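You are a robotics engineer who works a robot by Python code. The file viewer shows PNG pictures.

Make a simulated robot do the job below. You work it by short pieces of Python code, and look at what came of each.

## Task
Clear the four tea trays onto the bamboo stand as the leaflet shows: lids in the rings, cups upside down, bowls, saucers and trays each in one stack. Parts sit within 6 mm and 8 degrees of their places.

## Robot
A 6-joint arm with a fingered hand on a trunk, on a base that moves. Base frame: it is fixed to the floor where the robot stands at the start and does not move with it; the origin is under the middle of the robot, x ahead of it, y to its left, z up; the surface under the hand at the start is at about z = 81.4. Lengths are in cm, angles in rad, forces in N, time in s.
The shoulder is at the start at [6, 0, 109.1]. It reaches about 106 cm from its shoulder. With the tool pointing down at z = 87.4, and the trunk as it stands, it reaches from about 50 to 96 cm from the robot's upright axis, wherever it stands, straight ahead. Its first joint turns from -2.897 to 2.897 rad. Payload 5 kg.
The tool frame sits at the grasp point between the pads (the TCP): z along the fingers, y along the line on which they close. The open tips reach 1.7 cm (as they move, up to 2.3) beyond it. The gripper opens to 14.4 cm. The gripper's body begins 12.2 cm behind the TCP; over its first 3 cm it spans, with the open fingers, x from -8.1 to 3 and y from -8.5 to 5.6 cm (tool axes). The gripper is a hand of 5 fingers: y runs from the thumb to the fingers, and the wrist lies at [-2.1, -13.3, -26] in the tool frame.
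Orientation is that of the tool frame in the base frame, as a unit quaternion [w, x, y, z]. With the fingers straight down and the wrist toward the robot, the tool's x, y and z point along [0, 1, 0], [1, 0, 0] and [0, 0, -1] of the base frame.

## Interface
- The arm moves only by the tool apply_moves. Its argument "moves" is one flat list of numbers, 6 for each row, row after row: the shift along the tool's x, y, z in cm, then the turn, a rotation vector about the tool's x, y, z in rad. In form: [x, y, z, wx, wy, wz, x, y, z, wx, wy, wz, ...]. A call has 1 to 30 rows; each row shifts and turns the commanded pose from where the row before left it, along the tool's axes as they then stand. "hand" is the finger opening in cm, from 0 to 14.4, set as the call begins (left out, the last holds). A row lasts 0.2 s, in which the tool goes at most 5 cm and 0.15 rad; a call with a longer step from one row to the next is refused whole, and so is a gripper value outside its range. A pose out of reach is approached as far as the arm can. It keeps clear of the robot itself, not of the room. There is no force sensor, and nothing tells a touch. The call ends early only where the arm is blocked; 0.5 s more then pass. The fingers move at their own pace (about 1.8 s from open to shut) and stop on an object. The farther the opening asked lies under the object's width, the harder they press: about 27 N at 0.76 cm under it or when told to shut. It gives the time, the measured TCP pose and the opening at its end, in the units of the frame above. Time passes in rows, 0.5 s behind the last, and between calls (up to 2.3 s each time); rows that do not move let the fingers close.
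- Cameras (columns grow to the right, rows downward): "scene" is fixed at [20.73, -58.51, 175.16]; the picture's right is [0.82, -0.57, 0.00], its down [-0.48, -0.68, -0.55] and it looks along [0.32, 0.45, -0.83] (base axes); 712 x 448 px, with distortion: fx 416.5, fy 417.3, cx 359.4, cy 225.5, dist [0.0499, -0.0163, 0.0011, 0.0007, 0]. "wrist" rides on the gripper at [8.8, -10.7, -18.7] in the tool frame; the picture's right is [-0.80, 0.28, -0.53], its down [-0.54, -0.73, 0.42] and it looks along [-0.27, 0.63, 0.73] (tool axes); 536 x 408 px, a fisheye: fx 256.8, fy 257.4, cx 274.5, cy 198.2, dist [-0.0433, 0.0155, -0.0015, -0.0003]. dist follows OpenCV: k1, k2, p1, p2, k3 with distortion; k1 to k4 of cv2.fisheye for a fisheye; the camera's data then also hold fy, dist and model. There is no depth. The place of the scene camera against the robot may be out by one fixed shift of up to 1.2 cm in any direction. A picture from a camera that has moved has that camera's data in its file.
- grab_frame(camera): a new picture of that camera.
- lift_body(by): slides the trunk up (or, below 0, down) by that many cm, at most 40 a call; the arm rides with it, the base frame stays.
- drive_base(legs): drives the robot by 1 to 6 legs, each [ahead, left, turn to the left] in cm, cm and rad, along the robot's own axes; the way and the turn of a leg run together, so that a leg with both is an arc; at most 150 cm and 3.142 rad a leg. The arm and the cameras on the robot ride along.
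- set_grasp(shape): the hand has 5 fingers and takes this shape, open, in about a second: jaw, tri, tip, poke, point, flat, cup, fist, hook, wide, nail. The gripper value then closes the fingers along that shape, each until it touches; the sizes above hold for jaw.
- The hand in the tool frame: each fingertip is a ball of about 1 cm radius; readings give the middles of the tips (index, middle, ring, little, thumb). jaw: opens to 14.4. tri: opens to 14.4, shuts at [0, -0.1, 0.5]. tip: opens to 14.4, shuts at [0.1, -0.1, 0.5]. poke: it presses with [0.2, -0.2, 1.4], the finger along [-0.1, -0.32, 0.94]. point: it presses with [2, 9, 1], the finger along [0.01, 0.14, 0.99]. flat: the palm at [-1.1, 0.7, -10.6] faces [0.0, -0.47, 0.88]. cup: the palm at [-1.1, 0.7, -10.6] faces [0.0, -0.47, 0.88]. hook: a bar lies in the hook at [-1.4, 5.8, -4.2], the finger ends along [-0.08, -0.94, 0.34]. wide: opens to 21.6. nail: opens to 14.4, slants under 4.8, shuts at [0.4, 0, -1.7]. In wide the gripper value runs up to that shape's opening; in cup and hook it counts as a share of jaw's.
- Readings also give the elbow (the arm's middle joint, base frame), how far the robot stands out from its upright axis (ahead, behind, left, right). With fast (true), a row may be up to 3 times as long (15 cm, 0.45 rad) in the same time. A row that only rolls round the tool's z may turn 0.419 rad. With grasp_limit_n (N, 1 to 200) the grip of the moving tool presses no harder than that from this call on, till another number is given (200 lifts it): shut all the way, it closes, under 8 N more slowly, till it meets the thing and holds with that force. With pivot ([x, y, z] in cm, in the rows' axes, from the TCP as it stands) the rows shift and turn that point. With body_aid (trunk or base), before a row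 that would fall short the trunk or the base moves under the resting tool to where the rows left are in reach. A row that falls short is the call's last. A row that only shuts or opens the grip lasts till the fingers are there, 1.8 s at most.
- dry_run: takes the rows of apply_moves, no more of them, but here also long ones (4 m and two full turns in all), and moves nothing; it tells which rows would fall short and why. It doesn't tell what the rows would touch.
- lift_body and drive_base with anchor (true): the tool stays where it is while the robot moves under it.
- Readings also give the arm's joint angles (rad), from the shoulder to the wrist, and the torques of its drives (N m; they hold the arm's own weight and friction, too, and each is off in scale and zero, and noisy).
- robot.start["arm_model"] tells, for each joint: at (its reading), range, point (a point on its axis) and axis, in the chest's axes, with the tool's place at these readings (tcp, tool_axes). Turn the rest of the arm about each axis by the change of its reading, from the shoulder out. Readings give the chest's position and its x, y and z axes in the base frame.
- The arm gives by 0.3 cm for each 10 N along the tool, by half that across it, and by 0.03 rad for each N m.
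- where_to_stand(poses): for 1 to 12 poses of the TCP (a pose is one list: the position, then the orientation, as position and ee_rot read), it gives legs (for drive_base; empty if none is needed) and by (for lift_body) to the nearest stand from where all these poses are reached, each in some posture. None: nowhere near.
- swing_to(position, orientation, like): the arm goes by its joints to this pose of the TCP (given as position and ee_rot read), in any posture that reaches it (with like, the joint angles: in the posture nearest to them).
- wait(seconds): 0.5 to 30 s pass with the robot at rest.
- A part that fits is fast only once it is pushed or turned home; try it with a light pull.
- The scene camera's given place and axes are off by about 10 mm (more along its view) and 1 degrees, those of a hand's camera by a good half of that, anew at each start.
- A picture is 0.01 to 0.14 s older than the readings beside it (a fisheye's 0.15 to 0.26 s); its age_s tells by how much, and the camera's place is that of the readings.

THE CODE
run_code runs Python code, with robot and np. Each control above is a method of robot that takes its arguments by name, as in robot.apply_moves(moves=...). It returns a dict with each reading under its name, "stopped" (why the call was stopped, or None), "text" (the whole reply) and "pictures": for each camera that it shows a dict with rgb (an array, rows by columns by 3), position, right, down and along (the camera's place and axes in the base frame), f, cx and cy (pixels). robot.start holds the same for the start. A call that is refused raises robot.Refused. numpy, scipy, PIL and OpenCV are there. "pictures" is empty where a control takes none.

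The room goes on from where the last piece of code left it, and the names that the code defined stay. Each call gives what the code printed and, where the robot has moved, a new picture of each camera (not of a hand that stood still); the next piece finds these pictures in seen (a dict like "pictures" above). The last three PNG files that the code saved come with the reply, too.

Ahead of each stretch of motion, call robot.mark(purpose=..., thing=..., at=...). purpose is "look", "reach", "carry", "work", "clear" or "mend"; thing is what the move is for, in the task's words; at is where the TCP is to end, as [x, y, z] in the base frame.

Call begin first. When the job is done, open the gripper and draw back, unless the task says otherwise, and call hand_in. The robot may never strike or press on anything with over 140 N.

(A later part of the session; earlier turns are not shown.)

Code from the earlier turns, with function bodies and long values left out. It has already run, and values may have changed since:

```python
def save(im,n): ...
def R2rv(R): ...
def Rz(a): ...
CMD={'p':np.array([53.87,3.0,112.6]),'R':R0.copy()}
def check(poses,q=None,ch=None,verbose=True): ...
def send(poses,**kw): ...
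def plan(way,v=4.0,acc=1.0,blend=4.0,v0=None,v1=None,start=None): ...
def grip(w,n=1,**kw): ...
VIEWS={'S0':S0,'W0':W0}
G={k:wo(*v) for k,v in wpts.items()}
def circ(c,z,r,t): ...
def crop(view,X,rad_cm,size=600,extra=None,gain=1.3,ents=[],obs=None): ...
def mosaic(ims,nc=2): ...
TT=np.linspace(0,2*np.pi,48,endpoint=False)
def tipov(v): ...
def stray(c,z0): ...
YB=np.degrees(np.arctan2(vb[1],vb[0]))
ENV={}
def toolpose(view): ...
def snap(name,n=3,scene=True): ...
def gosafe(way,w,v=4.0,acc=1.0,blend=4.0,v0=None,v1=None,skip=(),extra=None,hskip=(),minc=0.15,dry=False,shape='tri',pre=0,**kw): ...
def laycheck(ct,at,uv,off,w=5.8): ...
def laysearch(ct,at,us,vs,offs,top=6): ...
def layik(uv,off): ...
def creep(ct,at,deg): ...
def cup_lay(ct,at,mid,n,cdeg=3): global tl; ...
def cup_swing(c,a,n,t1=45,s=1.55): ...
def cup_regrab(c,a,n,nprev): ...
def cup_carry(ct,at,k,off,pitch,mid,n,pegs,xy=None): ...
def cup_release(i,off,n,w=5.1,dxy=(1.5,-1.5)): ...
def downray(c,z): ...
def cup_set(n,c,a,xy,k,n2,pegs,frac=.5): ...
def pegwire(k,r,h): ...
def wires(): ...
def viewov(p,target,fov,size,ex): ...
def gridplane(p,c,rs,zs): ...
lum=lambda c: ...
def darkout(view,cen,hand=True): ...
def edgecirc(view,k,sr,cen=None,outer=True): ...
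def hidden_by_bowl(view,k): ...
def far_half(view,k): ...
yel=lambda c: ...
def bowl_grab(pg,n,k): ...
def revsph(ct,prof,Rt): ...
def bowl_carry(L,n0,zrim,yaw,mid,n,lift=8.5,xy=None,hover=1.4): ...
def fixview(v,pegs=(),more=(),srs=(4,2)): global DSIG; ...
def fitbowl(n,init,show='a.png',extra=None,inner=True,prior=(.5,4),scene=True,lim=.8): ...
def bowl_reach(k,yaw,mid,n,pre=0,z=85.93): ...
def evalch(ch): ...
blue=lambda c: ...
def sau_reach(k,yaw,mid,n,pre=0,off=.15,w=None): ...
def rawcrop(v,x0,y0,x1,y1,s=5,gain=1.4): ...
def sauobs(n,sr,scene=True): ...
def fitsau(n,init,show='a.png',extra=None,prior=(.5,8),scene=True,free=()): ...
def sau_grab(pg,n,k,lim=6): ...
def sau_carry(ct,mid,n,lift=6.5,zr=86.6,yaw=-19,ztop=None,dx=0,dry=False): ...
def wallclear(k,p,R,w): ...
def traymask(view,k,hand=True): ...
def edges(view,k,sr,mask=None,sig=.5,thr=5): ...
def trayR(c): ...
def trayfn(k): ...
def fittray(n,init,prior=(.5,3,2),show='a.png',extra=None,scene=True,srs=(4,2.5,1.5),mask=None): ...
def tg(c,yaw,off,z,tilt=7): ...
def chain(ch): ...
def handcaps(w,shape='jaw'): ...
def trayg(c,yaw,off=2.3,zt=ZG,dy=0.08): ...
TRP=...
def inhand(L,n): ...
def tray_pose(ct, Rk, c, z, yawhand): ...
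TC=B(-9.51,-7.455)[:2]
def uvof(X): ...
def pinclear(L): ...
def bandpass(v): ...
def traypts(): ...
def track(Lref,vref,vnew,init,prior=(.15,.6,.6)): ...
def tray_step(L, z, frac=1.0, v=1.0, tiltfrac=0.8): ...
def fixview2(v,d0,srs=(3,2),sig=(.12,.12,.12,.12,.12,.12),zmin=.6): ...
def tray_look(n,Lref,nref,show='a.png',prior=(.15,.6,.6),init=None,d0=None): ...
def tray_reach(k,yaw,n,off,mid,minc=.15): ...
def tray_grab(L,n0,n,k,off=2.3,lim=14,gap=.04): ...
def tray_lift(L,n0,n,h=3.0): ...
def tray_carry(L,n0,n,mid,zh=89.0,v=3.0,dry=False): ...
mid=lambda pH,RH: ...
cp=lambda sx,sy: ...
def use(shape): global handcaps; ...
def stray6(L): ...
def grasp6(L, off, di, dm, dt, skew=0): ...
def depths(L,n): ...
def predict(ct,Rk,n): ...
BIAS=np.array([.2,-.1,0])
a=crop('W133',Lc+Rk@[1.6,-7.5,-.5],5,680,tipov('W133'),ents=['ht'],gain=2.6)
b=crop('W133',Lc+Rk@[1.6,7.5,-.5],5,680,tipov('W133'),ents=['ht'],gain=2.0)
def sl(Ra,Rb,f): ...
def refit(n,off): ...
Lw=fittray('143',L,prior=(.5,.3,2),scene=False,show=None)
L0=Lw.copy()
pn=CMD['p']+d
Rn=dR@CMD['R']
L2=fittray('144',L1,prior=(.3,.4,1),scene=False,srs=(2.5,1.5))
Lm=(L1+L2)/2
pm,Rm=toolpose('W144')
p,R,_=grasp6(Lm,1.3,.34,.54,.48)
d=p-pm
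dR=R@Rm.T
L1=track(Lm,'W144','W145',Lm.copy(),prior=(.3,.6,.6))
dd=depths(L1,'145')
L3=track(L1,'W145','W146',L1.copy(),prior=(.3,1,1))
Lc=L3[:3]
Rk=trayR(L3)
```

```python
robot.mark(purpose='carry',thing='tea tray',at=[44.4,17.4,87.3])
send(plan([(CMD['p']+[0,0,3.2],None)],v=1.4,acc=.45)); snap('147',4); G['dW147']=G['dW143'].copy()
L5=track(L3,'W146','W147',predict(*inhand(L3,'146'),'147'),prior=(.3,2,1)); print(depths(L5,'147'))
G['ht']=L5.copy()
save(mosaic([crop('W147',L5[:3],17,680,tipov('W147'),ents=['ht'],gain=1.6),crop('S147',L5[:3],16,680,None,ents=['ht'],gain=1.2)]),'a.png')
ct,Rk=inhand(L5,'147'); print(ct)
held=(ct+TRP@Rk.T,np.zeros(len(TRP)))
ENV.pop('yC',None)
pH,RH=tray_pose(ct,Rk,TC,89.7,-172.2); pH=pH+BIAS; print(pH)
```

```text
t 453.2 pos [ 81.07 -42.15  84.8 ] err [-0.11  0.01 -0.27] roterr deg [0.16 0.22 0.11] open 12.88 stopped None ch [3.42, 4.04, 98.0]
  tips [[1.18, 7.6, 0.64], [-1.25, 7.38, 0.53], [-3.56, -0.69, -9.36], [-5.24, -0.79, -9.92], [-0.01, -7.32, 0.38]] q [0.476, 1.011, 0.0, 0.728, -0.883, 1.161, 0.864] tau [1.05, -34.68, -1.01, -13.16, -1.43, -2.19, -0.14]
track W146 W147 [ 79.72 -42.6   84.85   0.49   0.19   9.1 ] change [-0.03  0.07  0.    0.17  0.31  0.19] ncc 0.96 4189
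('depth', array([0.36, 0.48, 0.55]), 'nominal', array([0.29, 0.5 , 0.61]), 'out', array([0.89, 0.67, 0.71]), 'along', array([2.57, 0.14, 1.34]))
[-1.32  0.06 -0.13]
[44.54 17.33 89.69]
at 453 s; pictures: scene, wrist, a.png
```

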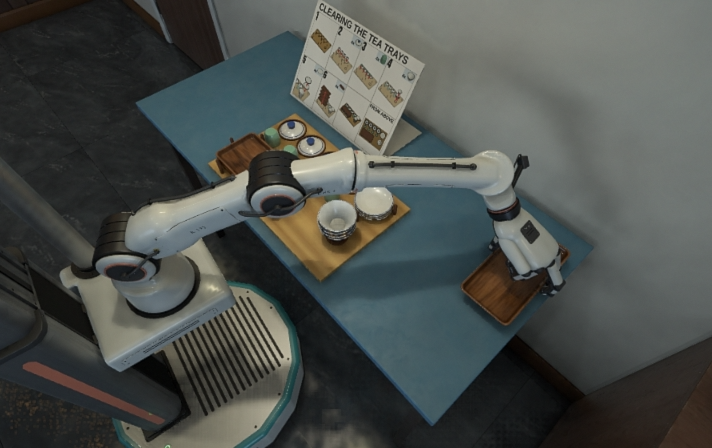

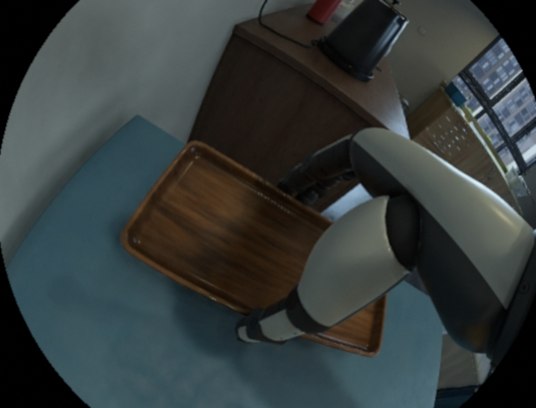

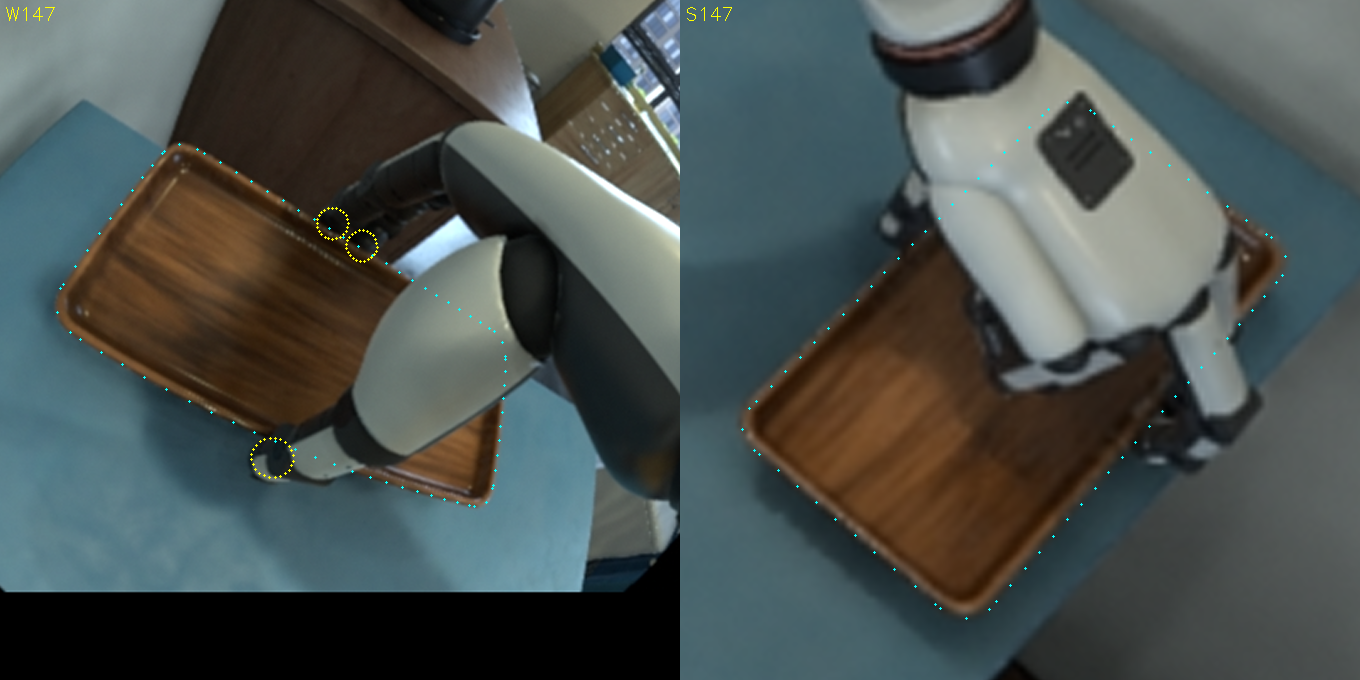

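```python
p1=CMD['p'].copy(); R1=CMD['R'].copy()
way=[(p1+[-3,3,5.5],sl(R1,RH,.03),4),(np.r_[57,-22,95.3],sl(R1,RH,.55),10),(np.r_[45.6,4,95.2],sl(R1,RH,.97),8),(np.r_[pH[:2]+[0,-1.5],94.0],RH,3),(pH,RH)]
poses,Q=gosafe(way,12.9,v=3.5,acc=.45,extra=held,minc=1.0,dry=True)
for p,R in poses: 
    X=p+held[0]@R.T; print(p,round(np.degrees(np.arctan2(R[1,1],R[0,1])),0),sorted([(round(float(f(X).min()),1),k) for k,f in ENV.items()])[:2])
```

```text
rows 30 err 0.000 min|q5| 1.16 dq [0.06 0.07 0.1  0.06 0.09 0.1 ] margin [2.39 1.05 0.69 1.66 0.5  0.36] qend [-0.39  0.3   1.76 -0.69  2.19  2.64]
clear [3.6, 4.23, 5.21, 6.52, 7.93, 9.06, 9.66, 10.23, 10.81, 11.4, 10.72, 9.62, 8.72, 7.71, 5.93, 4.71, 4.15, 4.18, 4.61, 6.02, 7.56, 6.9, 6.08, 6.11, 6.63, 5.82, 4.46, 3.34, 2.62, 2.29] (2.29, 'ts3', 'thumb')
held  [3.59, 4.23, 5.21, 6.52, 7.93, 9.06, 9.67, 10.25, 10.22, 6.88, 4.09, 2.34, 2.73, 3.03, 3.21, 3.29, 3.29, 3.27, 3.26, 3.25, 3.19, 3.04, 3.12, 4.97, 5.64, 4.8, 3.43, 2.34, 1.74, 1.52] (1.52, 'T3')
[ 81.02 -42.    85.37] -81.0 [(3.6, 'table'), (10.1, 'wall')]
[ 80.67 -41.65  86.01] -81.0 [(4.2, 'table'), (10.4, 'wall')]
[ 80.13 -41.12  86.99] -82.0 [(5.2, 'table'), (10.9, 'wall')]
[ 79.4  -40.39  88.3 ] -82.0 [(6.5, 'table'), (11.6, 'wall')]
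[ 78.26 -39.33  89.71] -84.0 [(7.9, 'table'), (12.4, 'wall')]
[ 76.55 -37.85  90.84] -87.0 [(9.1, 'table'), (13.7, 'wall')]
[ 74.3  -36.02  91.44] -92.0 [(9.7, 'table'), (15.4, 'wall')]
[ 71.72 -33.93  92.01] -98.0 [(10.3, 'table'), (13.9, 'stack3')]
[ 69.09 -31.8   92.6 ] -104.0 [(10.2, 'stack3'), (10.6, 'stack2')]
[ 66.47 -29.67  93.19] -110.0 [(6.9, 'stack3'), (7.5, 'stack2')]
[ 63.85 -27.53  93.77] -116.0 [(4.1, 'stack3'), (4.8, 'stack2')]
[ 61.36 -25.23  94.28] -121.0 [(2.3, 'stack3'), (3.6, 'stack2')]
[ 59.06 -22.71  94.69] -127.0 [(2.7, 'stack3'), (4.0, 'stack2')]
[ 56.99 -20.    94.99] -133.0 [(3.0, 'stack3'), (4.3, 'stack2')]
[ 55.14 -17.11  95.18] -138.0 [(3.2, 'stack3'), (4.5, 'stack2')]
[ 53.55 -14.07  95.26] -143.0 [(3.3, 'stack3'), (4.5, 'stack2')]
[ 52.15 -10.94  95.26] -147.0 [(3.3, 'stack3'), (4.5, 'stack2')]
[50.77 -7.79 95.25] -152.0 [(3.3, 'stack3'), (4.5, 'stack2')]
[49.39 -4.65 95.23] -157.0 [(3.3, 'stack3'), (4.5, 'stack2')]
[48.01 -1.51 95.22] -161.0 [(3.3, 'stack3'), (4.5, 'stack2')]
[46.78  1.69 95.16] -165.0 [(3.2, 'stack3'), (4.4, 'stack2')]
[45.85  4.99 95.  ] -168.0 [(3.0, 'stack3'), (4.3, 'stack2')]
[45.25  8.29 94.75] -170.0 [(3.1, 'stack3'), (4.3, 'stack2')]
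[44.95 11.23 94.47] -171.0 [(5.0, 'stack3'), (5.7, 'stack2')]
[44.73 13.74 94.21] -172.0 [(5.6, 'T3'), (5.7, 'T4')]
[44.58 15.63 93.37] -172.0 [(4.8, 'T3'), (4.9, 'T2')]
[44.54 16.53 91.98] -172.0 [(3.4, 'T3'), (3.6, 'T1')]
[44.54 16.94 90.81] -172.0 [(2.3, 'T3'), (2.5, 'T1')]
[44.54 17.21 90.05] -172.0 [(1.7, 'T3'), (1.8, 'T1')]
[44.54 17.33 89.69] -172.0 [(1.5, 'T1'), (1.5, 'T3')]
at 453 s; pictures: scene, wrist
```

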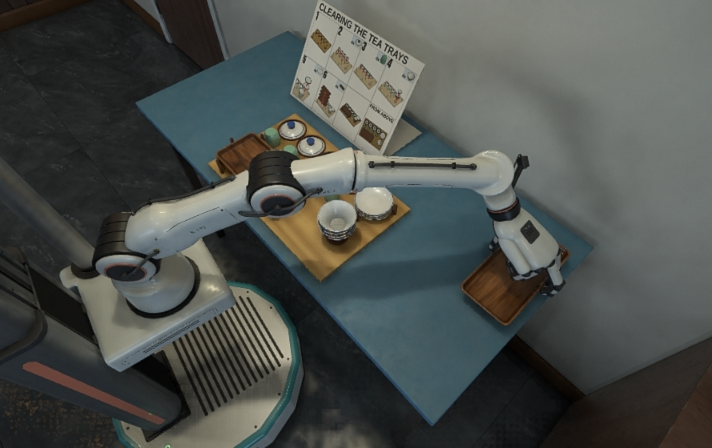

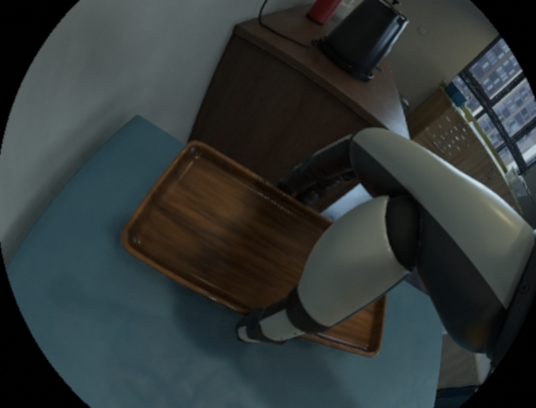

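```python
way=[(p1+[-3.5,3.5,6.8],sl(R1,RH,.04),4),(np.r_[57,-22,95.8],sl(R1,RH,.55),10),(np.r_[45.6,4,95.4],sl(R1,RH,.97),8),(np.r_[pH[:2]+[0,-1.5],94.0],RH,3),(pH,RH)]
for v in (3.5,3.6,3.7,3.8):
    if len(plan(way,v,.45))<=30: break
print(v)
gosafe(way,12.9,v=v,acc=.45,extra=held,minc=1.0)
L8=tray_look('148',L5,'147',prior=(.2,1,1),d0=np.array([.16,-.13,.17,.09,.2,.13])); print(depths(L8,'148'))
```

```text
3.5
rows 30 err 0.000 min|q5| 1.16 dq [0.06 0.08 0.1  0.06 0.09 0.11] margin [2.39 1.05 0.69 1.65 0.5  0.36] qend [-0.39  0.3   1.76 -0.69  2.19  2.64]
clear [3.6, 4.26, 5.27, 6.64, 8.25, 9.74, 10.65, 11.15, 11.65, 12.15, 11.3, 10.22, 9.28, 8.11, 6.33, 5.08, 4.48, 4.44, 4.82, 6.11, 7.78, 7.11, 6.21, 6.17, 6.66, 5.85, 4.49, 3.35, 2.62, 2.29] (2.29, 'ts3', 'thumb')
held  [3.6, 4.26, 5.27, 6.64, 8.26, 9.74, 10.66, 11.17, 10.91, 7.61, 4.75, 2.98, 3.28, 3.52, 3.66, 3.7, 3.66, 3.61, 3.56, 3.52, 3.42, 3.23, 3.2, 4.95, 5.68, 4.83, 3.45, 2.35, 1.74, 1.52] (1.52, 'T3')
t 460.3 pos [44.58 17.43 89.69] err [ 0.04  0.1  -0.  ] roterr deg [ 0.17  0.18 -0.13] open 12.83 stopped None ch [3.19, 4.17, 98.04]
  tips [[1.32, 7.46, 0.64], [-1.32, 7.47, 0.62], [-3.53, -0.59, -9.37], [-5.24, -0.79, -9.92], [-0.01, -7.32, 0.38]] q [-0.38, 0.297, 0.0, 1.752, -0.691, 2.197, 2.628] tau [0.49, -18.6, -1.04, -8.12, 0.35, 2.16, -0.01]
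W148 [ 0.16 -0.1   0.06  0.1   0.16  0.02] tool shift [-0.22  0.1   0.12] rms 0.30 [('C2C3', 1), ('C3C4', 9), ('C4C1', 3), ('L2', 12), ('L3', 27), ('L4', 20)]
track W147 W148 [ 44.16  18.8   89.84   0.27   0.25 -82.05] change [ 0.02  0.01  0.03  0.06 -0.06  0.37] ncc 0.74 4183
pins [0.25, 0.18, 0.29, 0.37, 0.3, 0.21] off [0.06 0.06] yaw 0.17137887580373956
('depth', array([0.36, 0.59, 0.59]), 'nominal', array([0.31, 0.52, 0.64]), 'out', array([0.79, 0.79, 0.68]), 'along', array([2.66, 0.03, 1.39]))
at 460 s; pictures: scene, wrist, a.png
```

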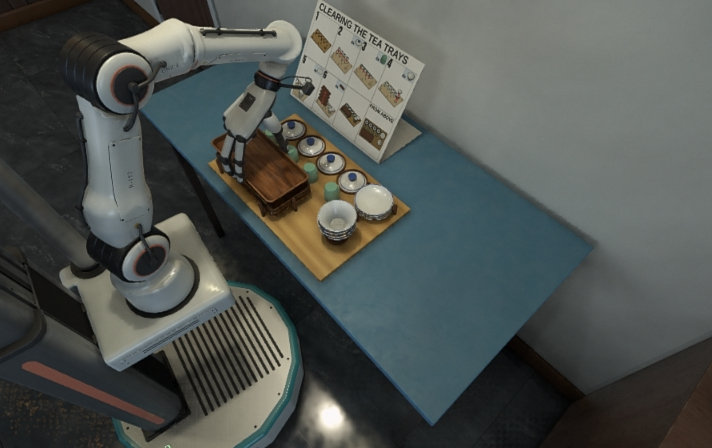

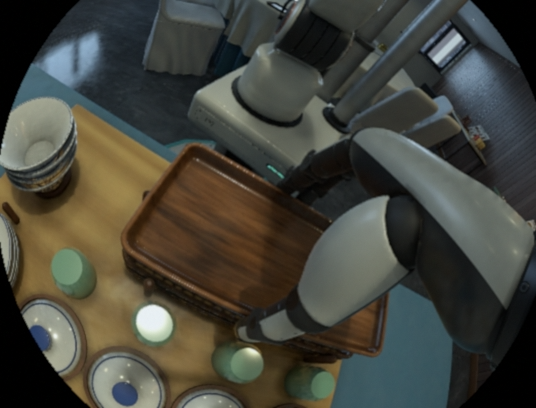

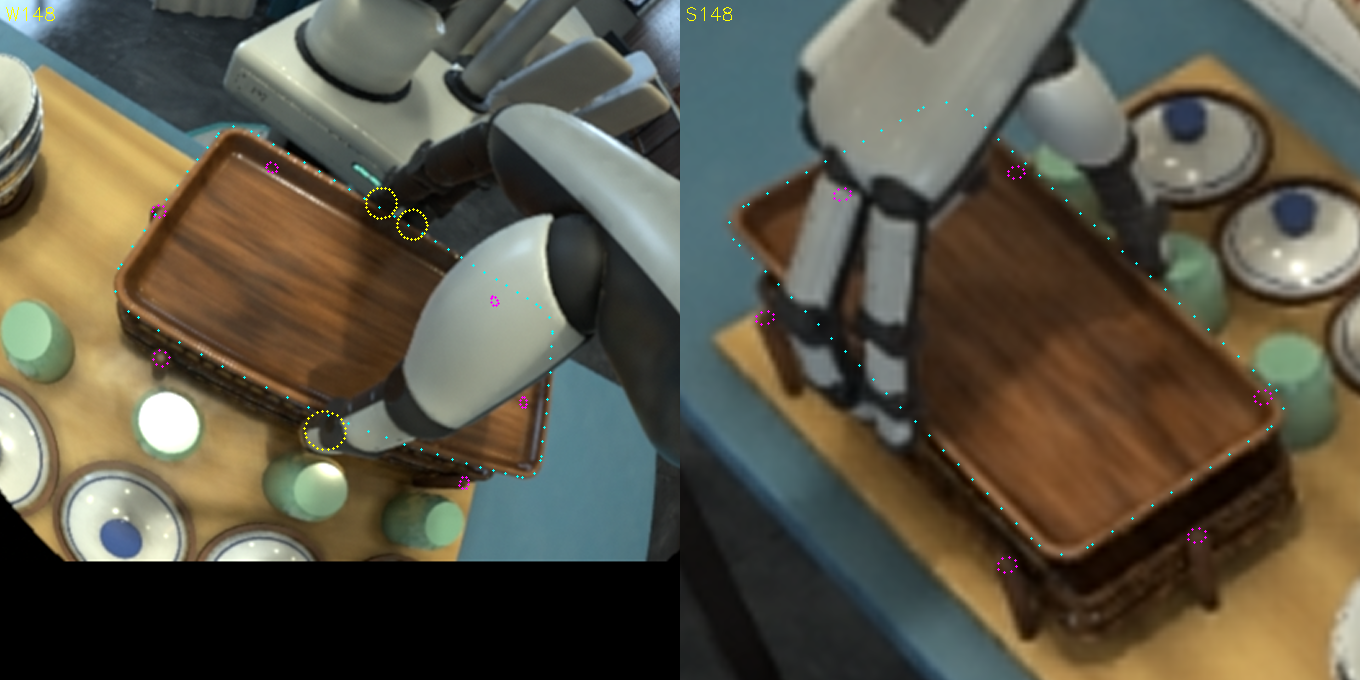

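```python
tray_step(L8,87.22,v=1.1)
L9=tray_look('149',L8,'148',prior=(.3,1,.6),d0=np.array([.16,-.13,.17,.09,.2,.13])); print(depths(L9,'149'))
```

```text
step [-0.06 -0.06 -2.62] [-0.22 -0.2  -0.17]
rows 5 err 0.000 min|q5| 2.10 dq [0.   0.01 0.01 0.02 0.03 0.02] margin [2.48 1.73 0.78 2.17 0.67 0.31] qend [-0.38  0.33  1.79 -0.64  2.1   2.69]
t 461.5 pos [44.57 17.4  87.24] err [0.09 0.13 0.16] roterr deg [ 0.23  0.37 -0.03] open 12.82 stopped None ch [3.19, 4.17, 98.05]
  tips [[1.32, 7.46, 0.64], [-1.32, 7.47, 0.62], [-3.53, -0.59, -9.37], [-5.24, -0.79, -9.92], [0.03, -7.38, 0.44]] q [-0.382, 0.326, 0.0, 1.78, -0.641, 2.112, 2.679] tau [1.17, -18.08, -0.84, -7.5, 0.17, 2.08, -0.22]
W149 [ 0.14 -0.21  0.05  0.07  0.21  0.04] tool shift [-0.27  0.04  0.18] rms 0.37 [('T3', 1), ('C2C3', 1), ('C3C4', 9), ('C4C1', 3), ('L2', 6), ('L3', 23), ('L4', 16)]
track W148 W149 [ 44.07  18.73  87.41  -0.24   0.41 -82.22] change [ 0.   -0.01 -0.04 -0.35  0.12 -0.07] ncc 0.98 4178
pins [0.31, 0.31, 0.24, 0.24, 0.24, 0.27] off [-0.03 -0.  ] yaw 0.0019200941967341123
('depth', array([0.36, 0.57, 0.6 ]), 'nominal', array([0.31, 0.51, 0.59]), 'out', array([0.79, 0.79, 0.74]), 'along', array([2.66, 0.03, 1.42]))
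at 461 s; pictures: scene, wrist, a.png
```

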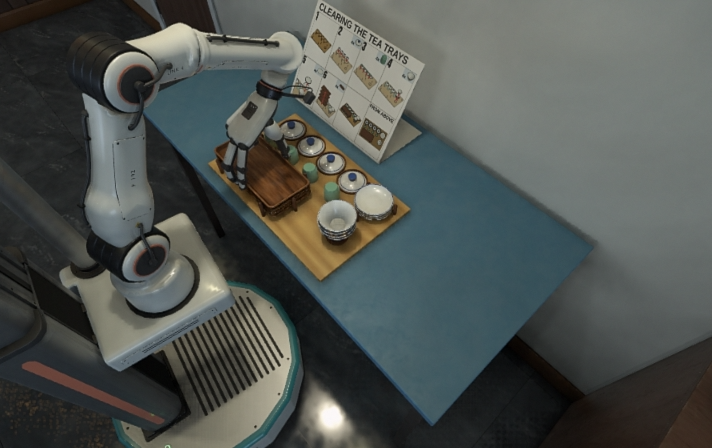

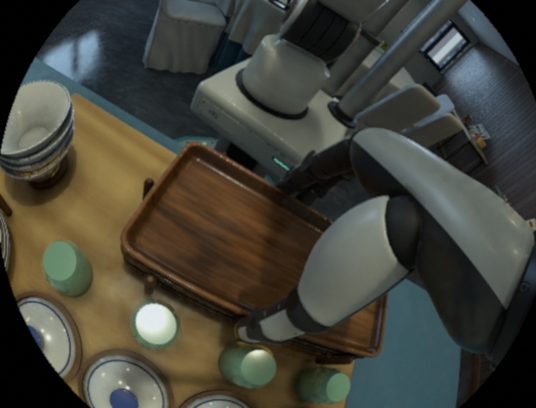

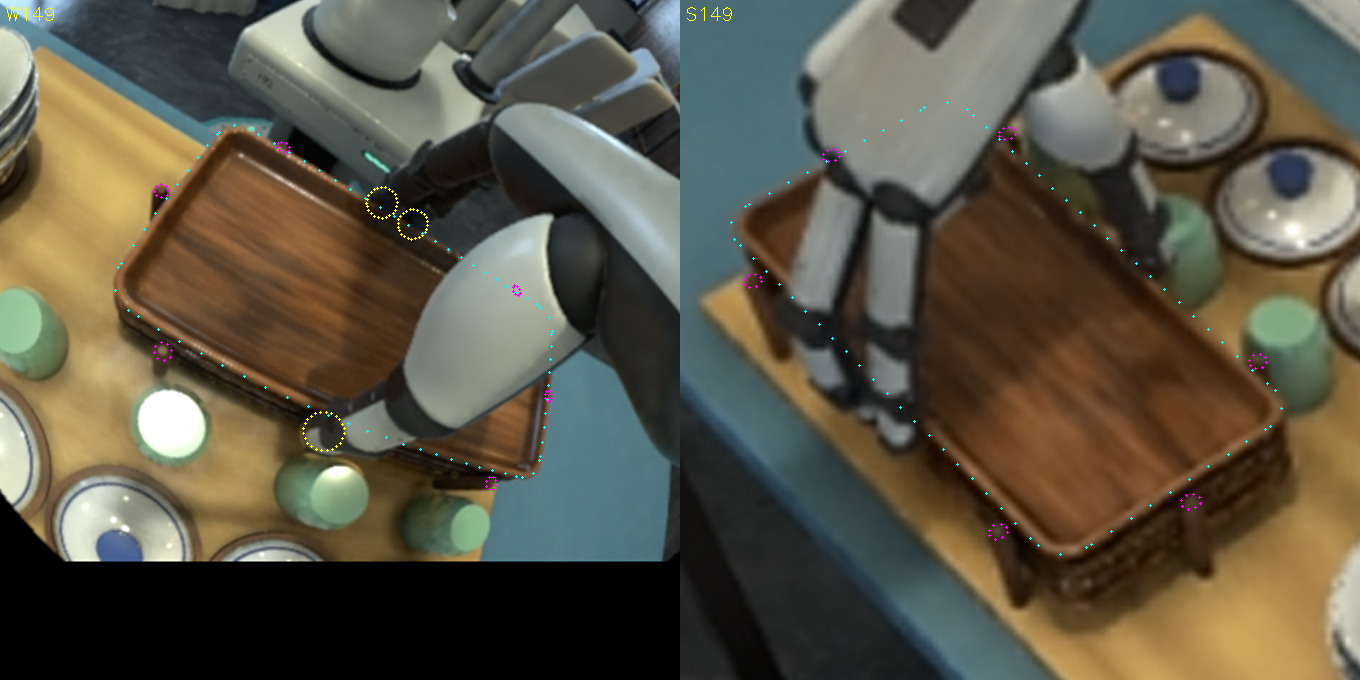

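```python
robot.mark(purpose='clear',thing='tea tray',at=[44.3,17.2,91.0])
send([(CMD['p']+[0,0,-.05],CMD['R'].copy())]*3,hand=14.4)
L11=tray_look('150',L9,'149',prior=(.3,1,.6),init=L9.copy(),d0=np.array([.16,-.13,.17,.09,.2,.13])); print(depths(L11,'150'))
```

```text
t 463.2 pos [44.67 17.34 87.09] err [0.19 0.07 0.06] roterr deg [0.39 0.39 0.13] open 14.17 stopped None ch [3.18, 4.17, 98.05]
  tips [[1.28, 8.16, 0.39], [-1.33, 8.19, 0.56], [-3.65, -0.93, -7.93], [-5.19, -1.24, -8.85], [-0.03, -8.28, 0.24]] q [-0.38, 0.326, 0.0, 1.784, -0.635, 2.103, 2.679] tau [1.42, -16.83, -1.29, -8.0, 0.2, 2.18, -0.05]
W150 [ 0.12 -0.14  0.21  0.07  0.18  0.08] tool shift [-0.32  0.06  0.01] rms 0.35 [('T3', 1), ('C2C3', 1), ('C3C4', 9), ('C4C1', 3), ('L2', 6), ('L3', 23), ('L4', 16)]
track W149 W150 [ 44.11  18.68  87.17  -0.52   0.28 -82.06] change [ 0.04 -0.06 -0.24 -0.27 -0.14  0.16] ncc 0.97 4178
pins [0.31, 0.25, 0.17, 0.3, 0.24, 0.33] off [ 0.01 -0.06] yaw 0.164827358167841
('depth', array([0.19, 0.57, 0.51]), 'nominal', array([0.4 , 0.57, 0.68]), 'out', array([1.5 , 1.52, 1.62]), 'along', array([ 2.55, -0.04,  1.31]))
at 463 s; pictures: scene, wrist, a.png
```

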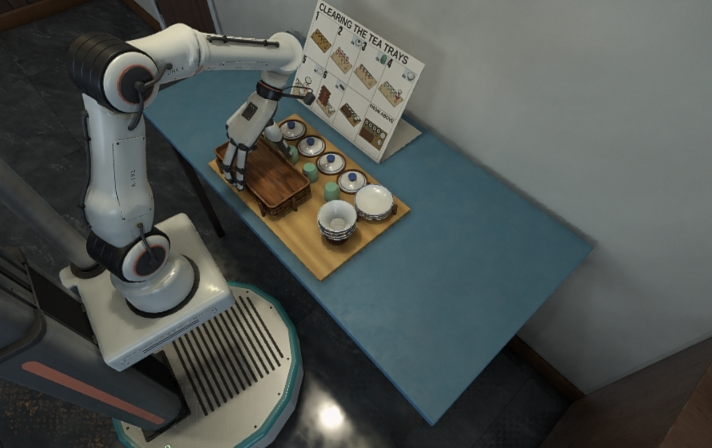

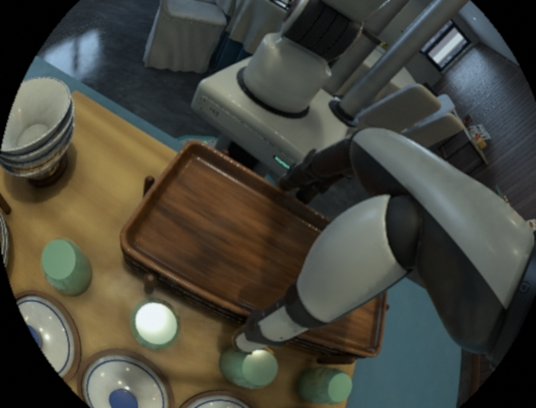

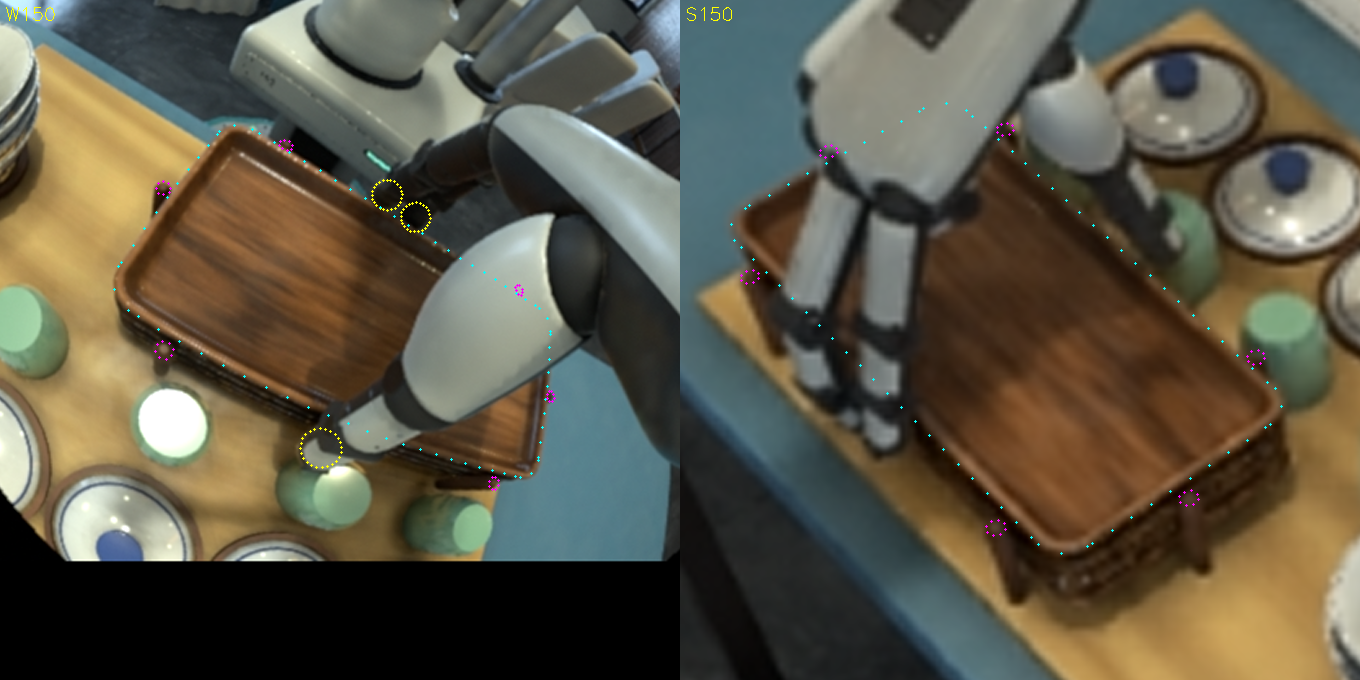

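```python
ENV['ts4']=stray(np.r_[TC,YB-90],85.5)
robot.mark(purpose='clear',thing='tea tray',at=[43.0,14.0,105.0])
p0=CMD['p'].copy()
way=[(p0+[-.05,0,5],None,2),(np.r_[43.0,14.0,105.0],None)]
gosafe(way,14.4,v=3.2,acc=.6,skip=('ts4','ts3'),minc=.05)
snap('151',6)
S=VIEWS['S151']; print(S.keys())
a=crop('S151',np.r_[52,11,84],30,900,None,gain=1.2); save(a,'a.png')
b=crop('W151',np.r_[52,11,84],34,900,None,gain=1.3); save(b,'b.png')
```

```text
rows 21 err 1.164 min|q5| 2.10 dq [0.05 0.08 0.04 0.37 0.17 4.92] margin [2.47 1.53 0.78 1.45 0.   0.  ] qend [-0.39  0.1   1.6  -1.24  2.86 -3.  ]
clear [0.63, 1.38, 2.84, 5.0, 7.79, 10.93, 13.63, 15.5, 16.59, 16.64, 16.68, 16.73, 16.78, 16.82, 16.87, 16.92, 16.96, 16.99, 17.02, 17.03, 17.04] (0.63, 'cup2', 'thumb')
would fall short: row 9 (row 9: joint 5 at its end (1 is at the shoulder); short by 0.8 cm and 0.0 rad; the last pose is in reach with the trunk moved by 5.0 cm; with body_aid the robot looks for a place from which the rows are in reach)
fingertips at the last pose, as now bent (base frame): [[35.2, 11.6, 104.9], [34.8, 14.1, 104.6], [43.7, 18.4, 112.5], [43.7, 20.1, 113.3], [51.3, 15.0, 104.5]]
Traceback (most recent call last):
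  File "code227", line 6, in <module>
    gosafe(way,14.4,v=3.2,acc=.6,skip=('ts4','ts3'),minc=.05)
    ~~~~~~^^^^^^^^^^^^^^^^^^^^^^^^^^^^^^^^^^^^^^^^^^^^^^^^^^^
  File "code55", line 12, in gosafe
    assert e<0.01 and dq.max()<0.35 and c[0]>minc and ok,'bad path'
           ^^^^^^^^^^^^^^^^^^^^^^^^^^^^^^^^^^^^^^^^^^^^^
AssertionError: bad path
at 463 s; pictures: scene, wrist
```

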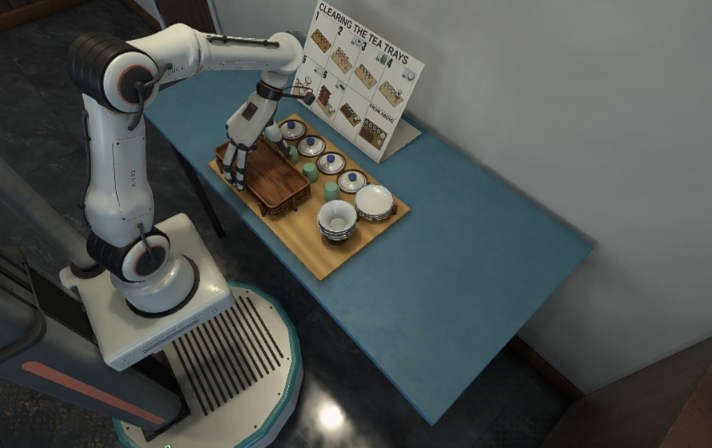

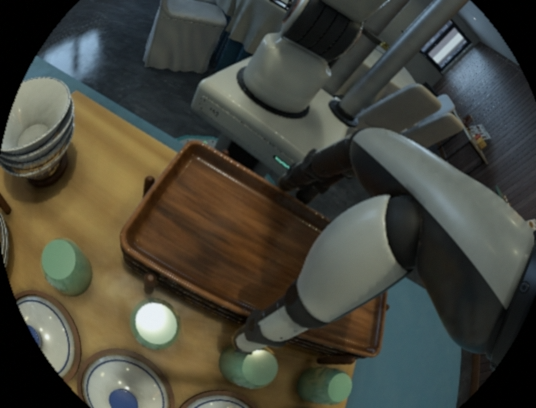

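```python
R_=CMD['R'].copy()
for dy,tg in [(20,[44,16,103]),(30,[44,17,104]),(40,[44,18,104])]:
    way=[(p0+[-.05,0,4.5],None,2),(np.array(tg,float),Rz(dy)@R_)]
    poses=plan(way,3.2,.6); check(poses)
```

```text
rows 11 err 0.000 min|q5| 2.10 dq [0.02 0.03 0.03 0.13 0.12 0.15] margin [2.4  1.62 0.78 1.53 0.07 0.32] qend [-0.46  0.15  1.61 -1.33  2.79  1.91]
rows 12 err 0.000 min|q5| 2.10 dq [0.03 0.03 0.02 0.13 0.1  0.15] margin [2.34 1.6  0.78 1.43 0.05 0.32] qend [-0.53  0.14  1.61 -1.43  2.81  1.76]
rows 13 err 0.000 min|q5| 2.10 dq [0.03 0.02 0.02 0.1  0.08 0.13] margin [2.27 1.58 0.78 1.44 0.14 0.32] qend [-0.59  0.12  1.63 -1.42  2.72  1.73]
at 463 s; pictures: none, as the robot has not moved
```

```python
robot.mark(purpose='clear',thing='tea tray',at=[44.0,18.0,101.0])
way=[(p0+[-.05,0,4.5],None,2),(np.r_[44.0,18.0,101.0],Rz(30)@R_)]
gosafe(way,14.4,v=3.2,acc=.6,skip=('ts4','ts3'),minc=.05)
snap('151',6)
a=crop('S151',np.r_[52,11,84],30,900,None,gain=1.2); save(a,'a.png')
b=crop('W151',np.r_[52,11,84],34,900,None,gain=1.3); save(b,'b.png')
```

```text
rows 12 err 0.000 min|q5| 2.10 dq [0.03 0.02 0.02 0.09 0.07 0.11] margin [2.32 1.63 0.78 1.62 0.24 0.32] qend [-0.54  0.16  1.65 -1.24  2.62  1.96]
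clear [0.59, 1.23, 2.47, 4.26, 5.85, 7.51, 9.19, 10.65, 11.79, 12.52, 13.0, 13.23] (0.59, 'cup2', 'thumb')
t 466.1 pos [ 44.09  18.04 100.99] err [ 0.09  0.04 -0.01] roterr deg [ 0.19  0.02 -0.24] open 14.17 stopped None ch [3.16, 4.17, 98.05]
  tips [[1.28, 8.16, 0.39], [-1.33, 8.19, 0.56], [-3.65, -0.93, -7.93], [-5.19, -1.24, -8.85], [-0.03, -8.28, 0.24]] q [-0.539, 0.157, 0.0, 1.649, -1.25, 2.634, 1.95] tau [0.97, -14.69, -0.95, -8.86, -0.41, 0.46, -0.03]
at 466 s; pictures: scene, wrist, a.png, b.png
```

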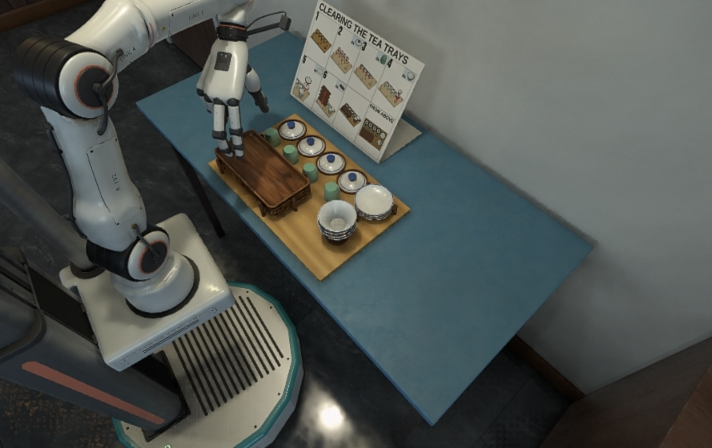

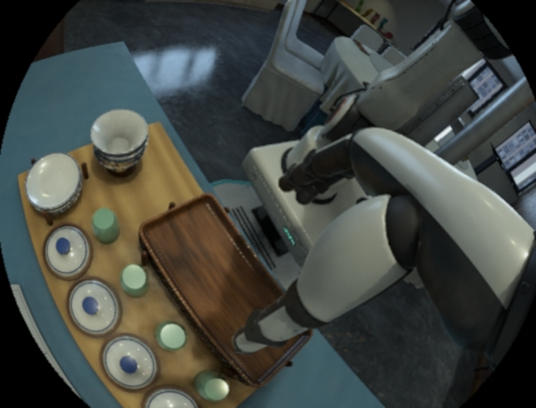

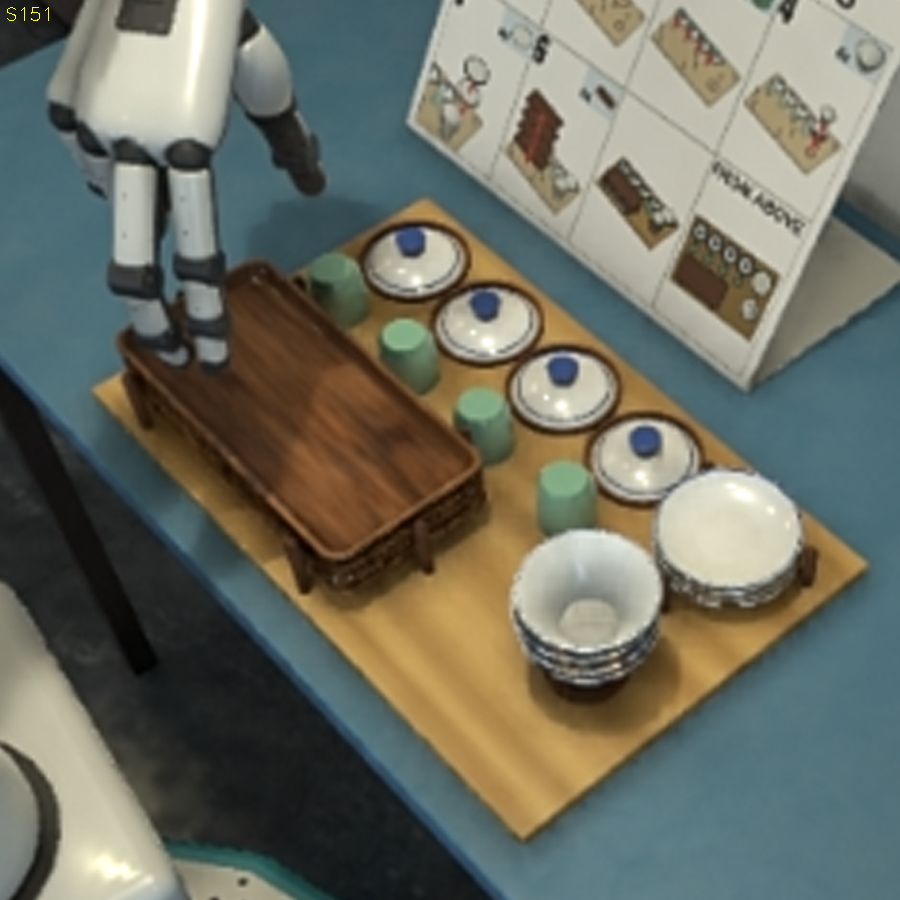

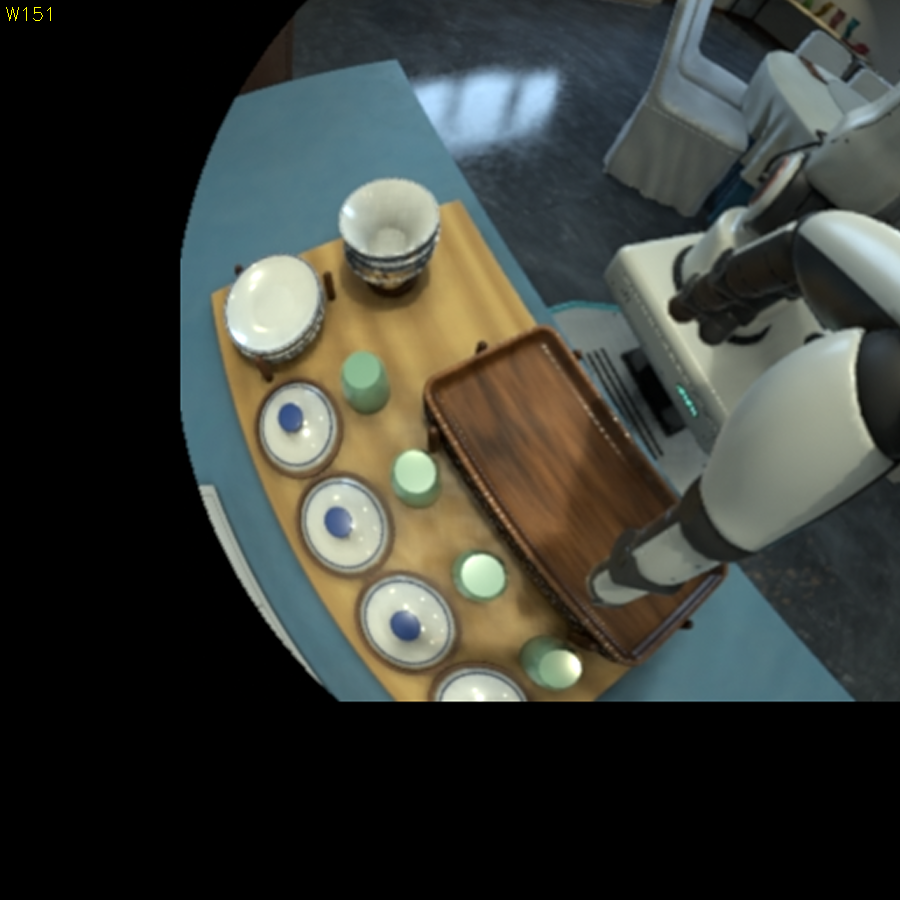

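```python
for n in ('151','142'):
    fixview2('W'+n,np.array([.14,-.1,.12,.05,.18,.05]),sig=(.2,)*6,srs=(4,3,2))
rb=[(circ(G['RB'],90.35,4.74,TT),(255,0,255))]
B1=fitbowl('151',[51.05,-8.65,90.35],show='a.png',extra=rb); print('ring',G['RB'])
B2=fitbowl('142',[51.05,-8.65,90.35],show=None)
sc=(G['S1']+G['S2']+G['S3'])/3; print('saucer place',sc)
S1_=fitsau('151',[63.8,-6.8,85.45],show='b.png',extra=[(circ(sc,85.45,5.26,TT),(255,0,255))])
Lt=track(L11,'W150','W151',L11.copy(),prior=(.4,1.5,1)); print('tray off',Lt[:2]-TC,Lt[5]-YB+90,pinclear(Lt))
ex=[]
for i in range(1,5):
    ex+=[(circ(G['P%d'%i],81.45,2.15,TT),(255,0,255)),(circ(G['P%d'%i],86.3,1.5,TT),(255,0,0)),(circ(G['R%d'%i],82.0,3.49,TT),(0,255,0))]
save(mosaic([crop('W151',np.r_[57,17,83],21,760,ex,gain=1.3),crop('S151',np.r_[58,17,83],19,760,ex,gain=1.2)]),'c.png')
```

```text
W151 [ 0.19 -0.04  0.14  0.07  0.13 -0.06] tool shift [-0.29  0.03  0.04] rms 0.42 [('T3', 1), ('C1C2', 19), ('C2C3', 6), ('C3C4', 9), ('C4C1', 3), ('L1', 16), ('L2', 48), ('L3', 48), ('L4', 34)]
W142 [ 0.3   0.02 -0.06  0.03 -0.06  0.31] tool shift [-0.07  0.2   0.15] rms 0.88 [('C2C3', 20), ('C3C4', 14), ('C4C1', 1)]
S151 72 rms 0.30; W151 91 rms 0.33; 
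bowl rim [51.25 -8.57 90.3   0.15  0.66] [0.01 0.01 0.02 0.22 0.31] foot [51.19 -8.55 85.  ] in tool [24.53 10.08 13.28] [('W151', 'hb', 71), ('S151', 'hb', 72), ('W151', 'hbi', 20)]
ring [50.86 -8.58]
S142 70 rms 0.39; W142 73 rms 0.70; 
bowl rim [51.33 -8.46 90.14  0.09  1.17] [0.01 0.01 0.03 0.34 0.35] foot [51.22 -8.45 84.84] in tool [-0.16 -5.62  6.3 ] [('W142', 'hb', 53), ('S142', 'hb', 70), ('W142', 'hbi', 20)]
saucer place [63.75 -6.78]
S151 53 rms 0.66; W151 70 rms 0.36; 
saucer rim [63.8  -6.6  85.36 -4.06  0.13] [0.01 0.02 0.02 0.24 0.36] in tool [30.16 -1.18 18.52] tilt in tool [-2.57  3.14 -0.17] [('W151', 'hsb', 70), ('S151', 'hs', 43), ('S151', 'hsb', 10)]
track W150 W151 [ 44.06  18.57  86.93  -0.53   0.23 -82.18] change [-0.05 -0.1  -0.25 -0.01 -0.04 -0.13] ncc 0.77 4198
tray off [-0.04 -0.16] 0.03855619734689242 [np.float64(0.36), np.float64(0.34), np.float64(0.08), np.float64(0.22), np.float64(0.2), np.float64(0.42)]
at 466 s; pictures: a.png, b.png, c.png
```

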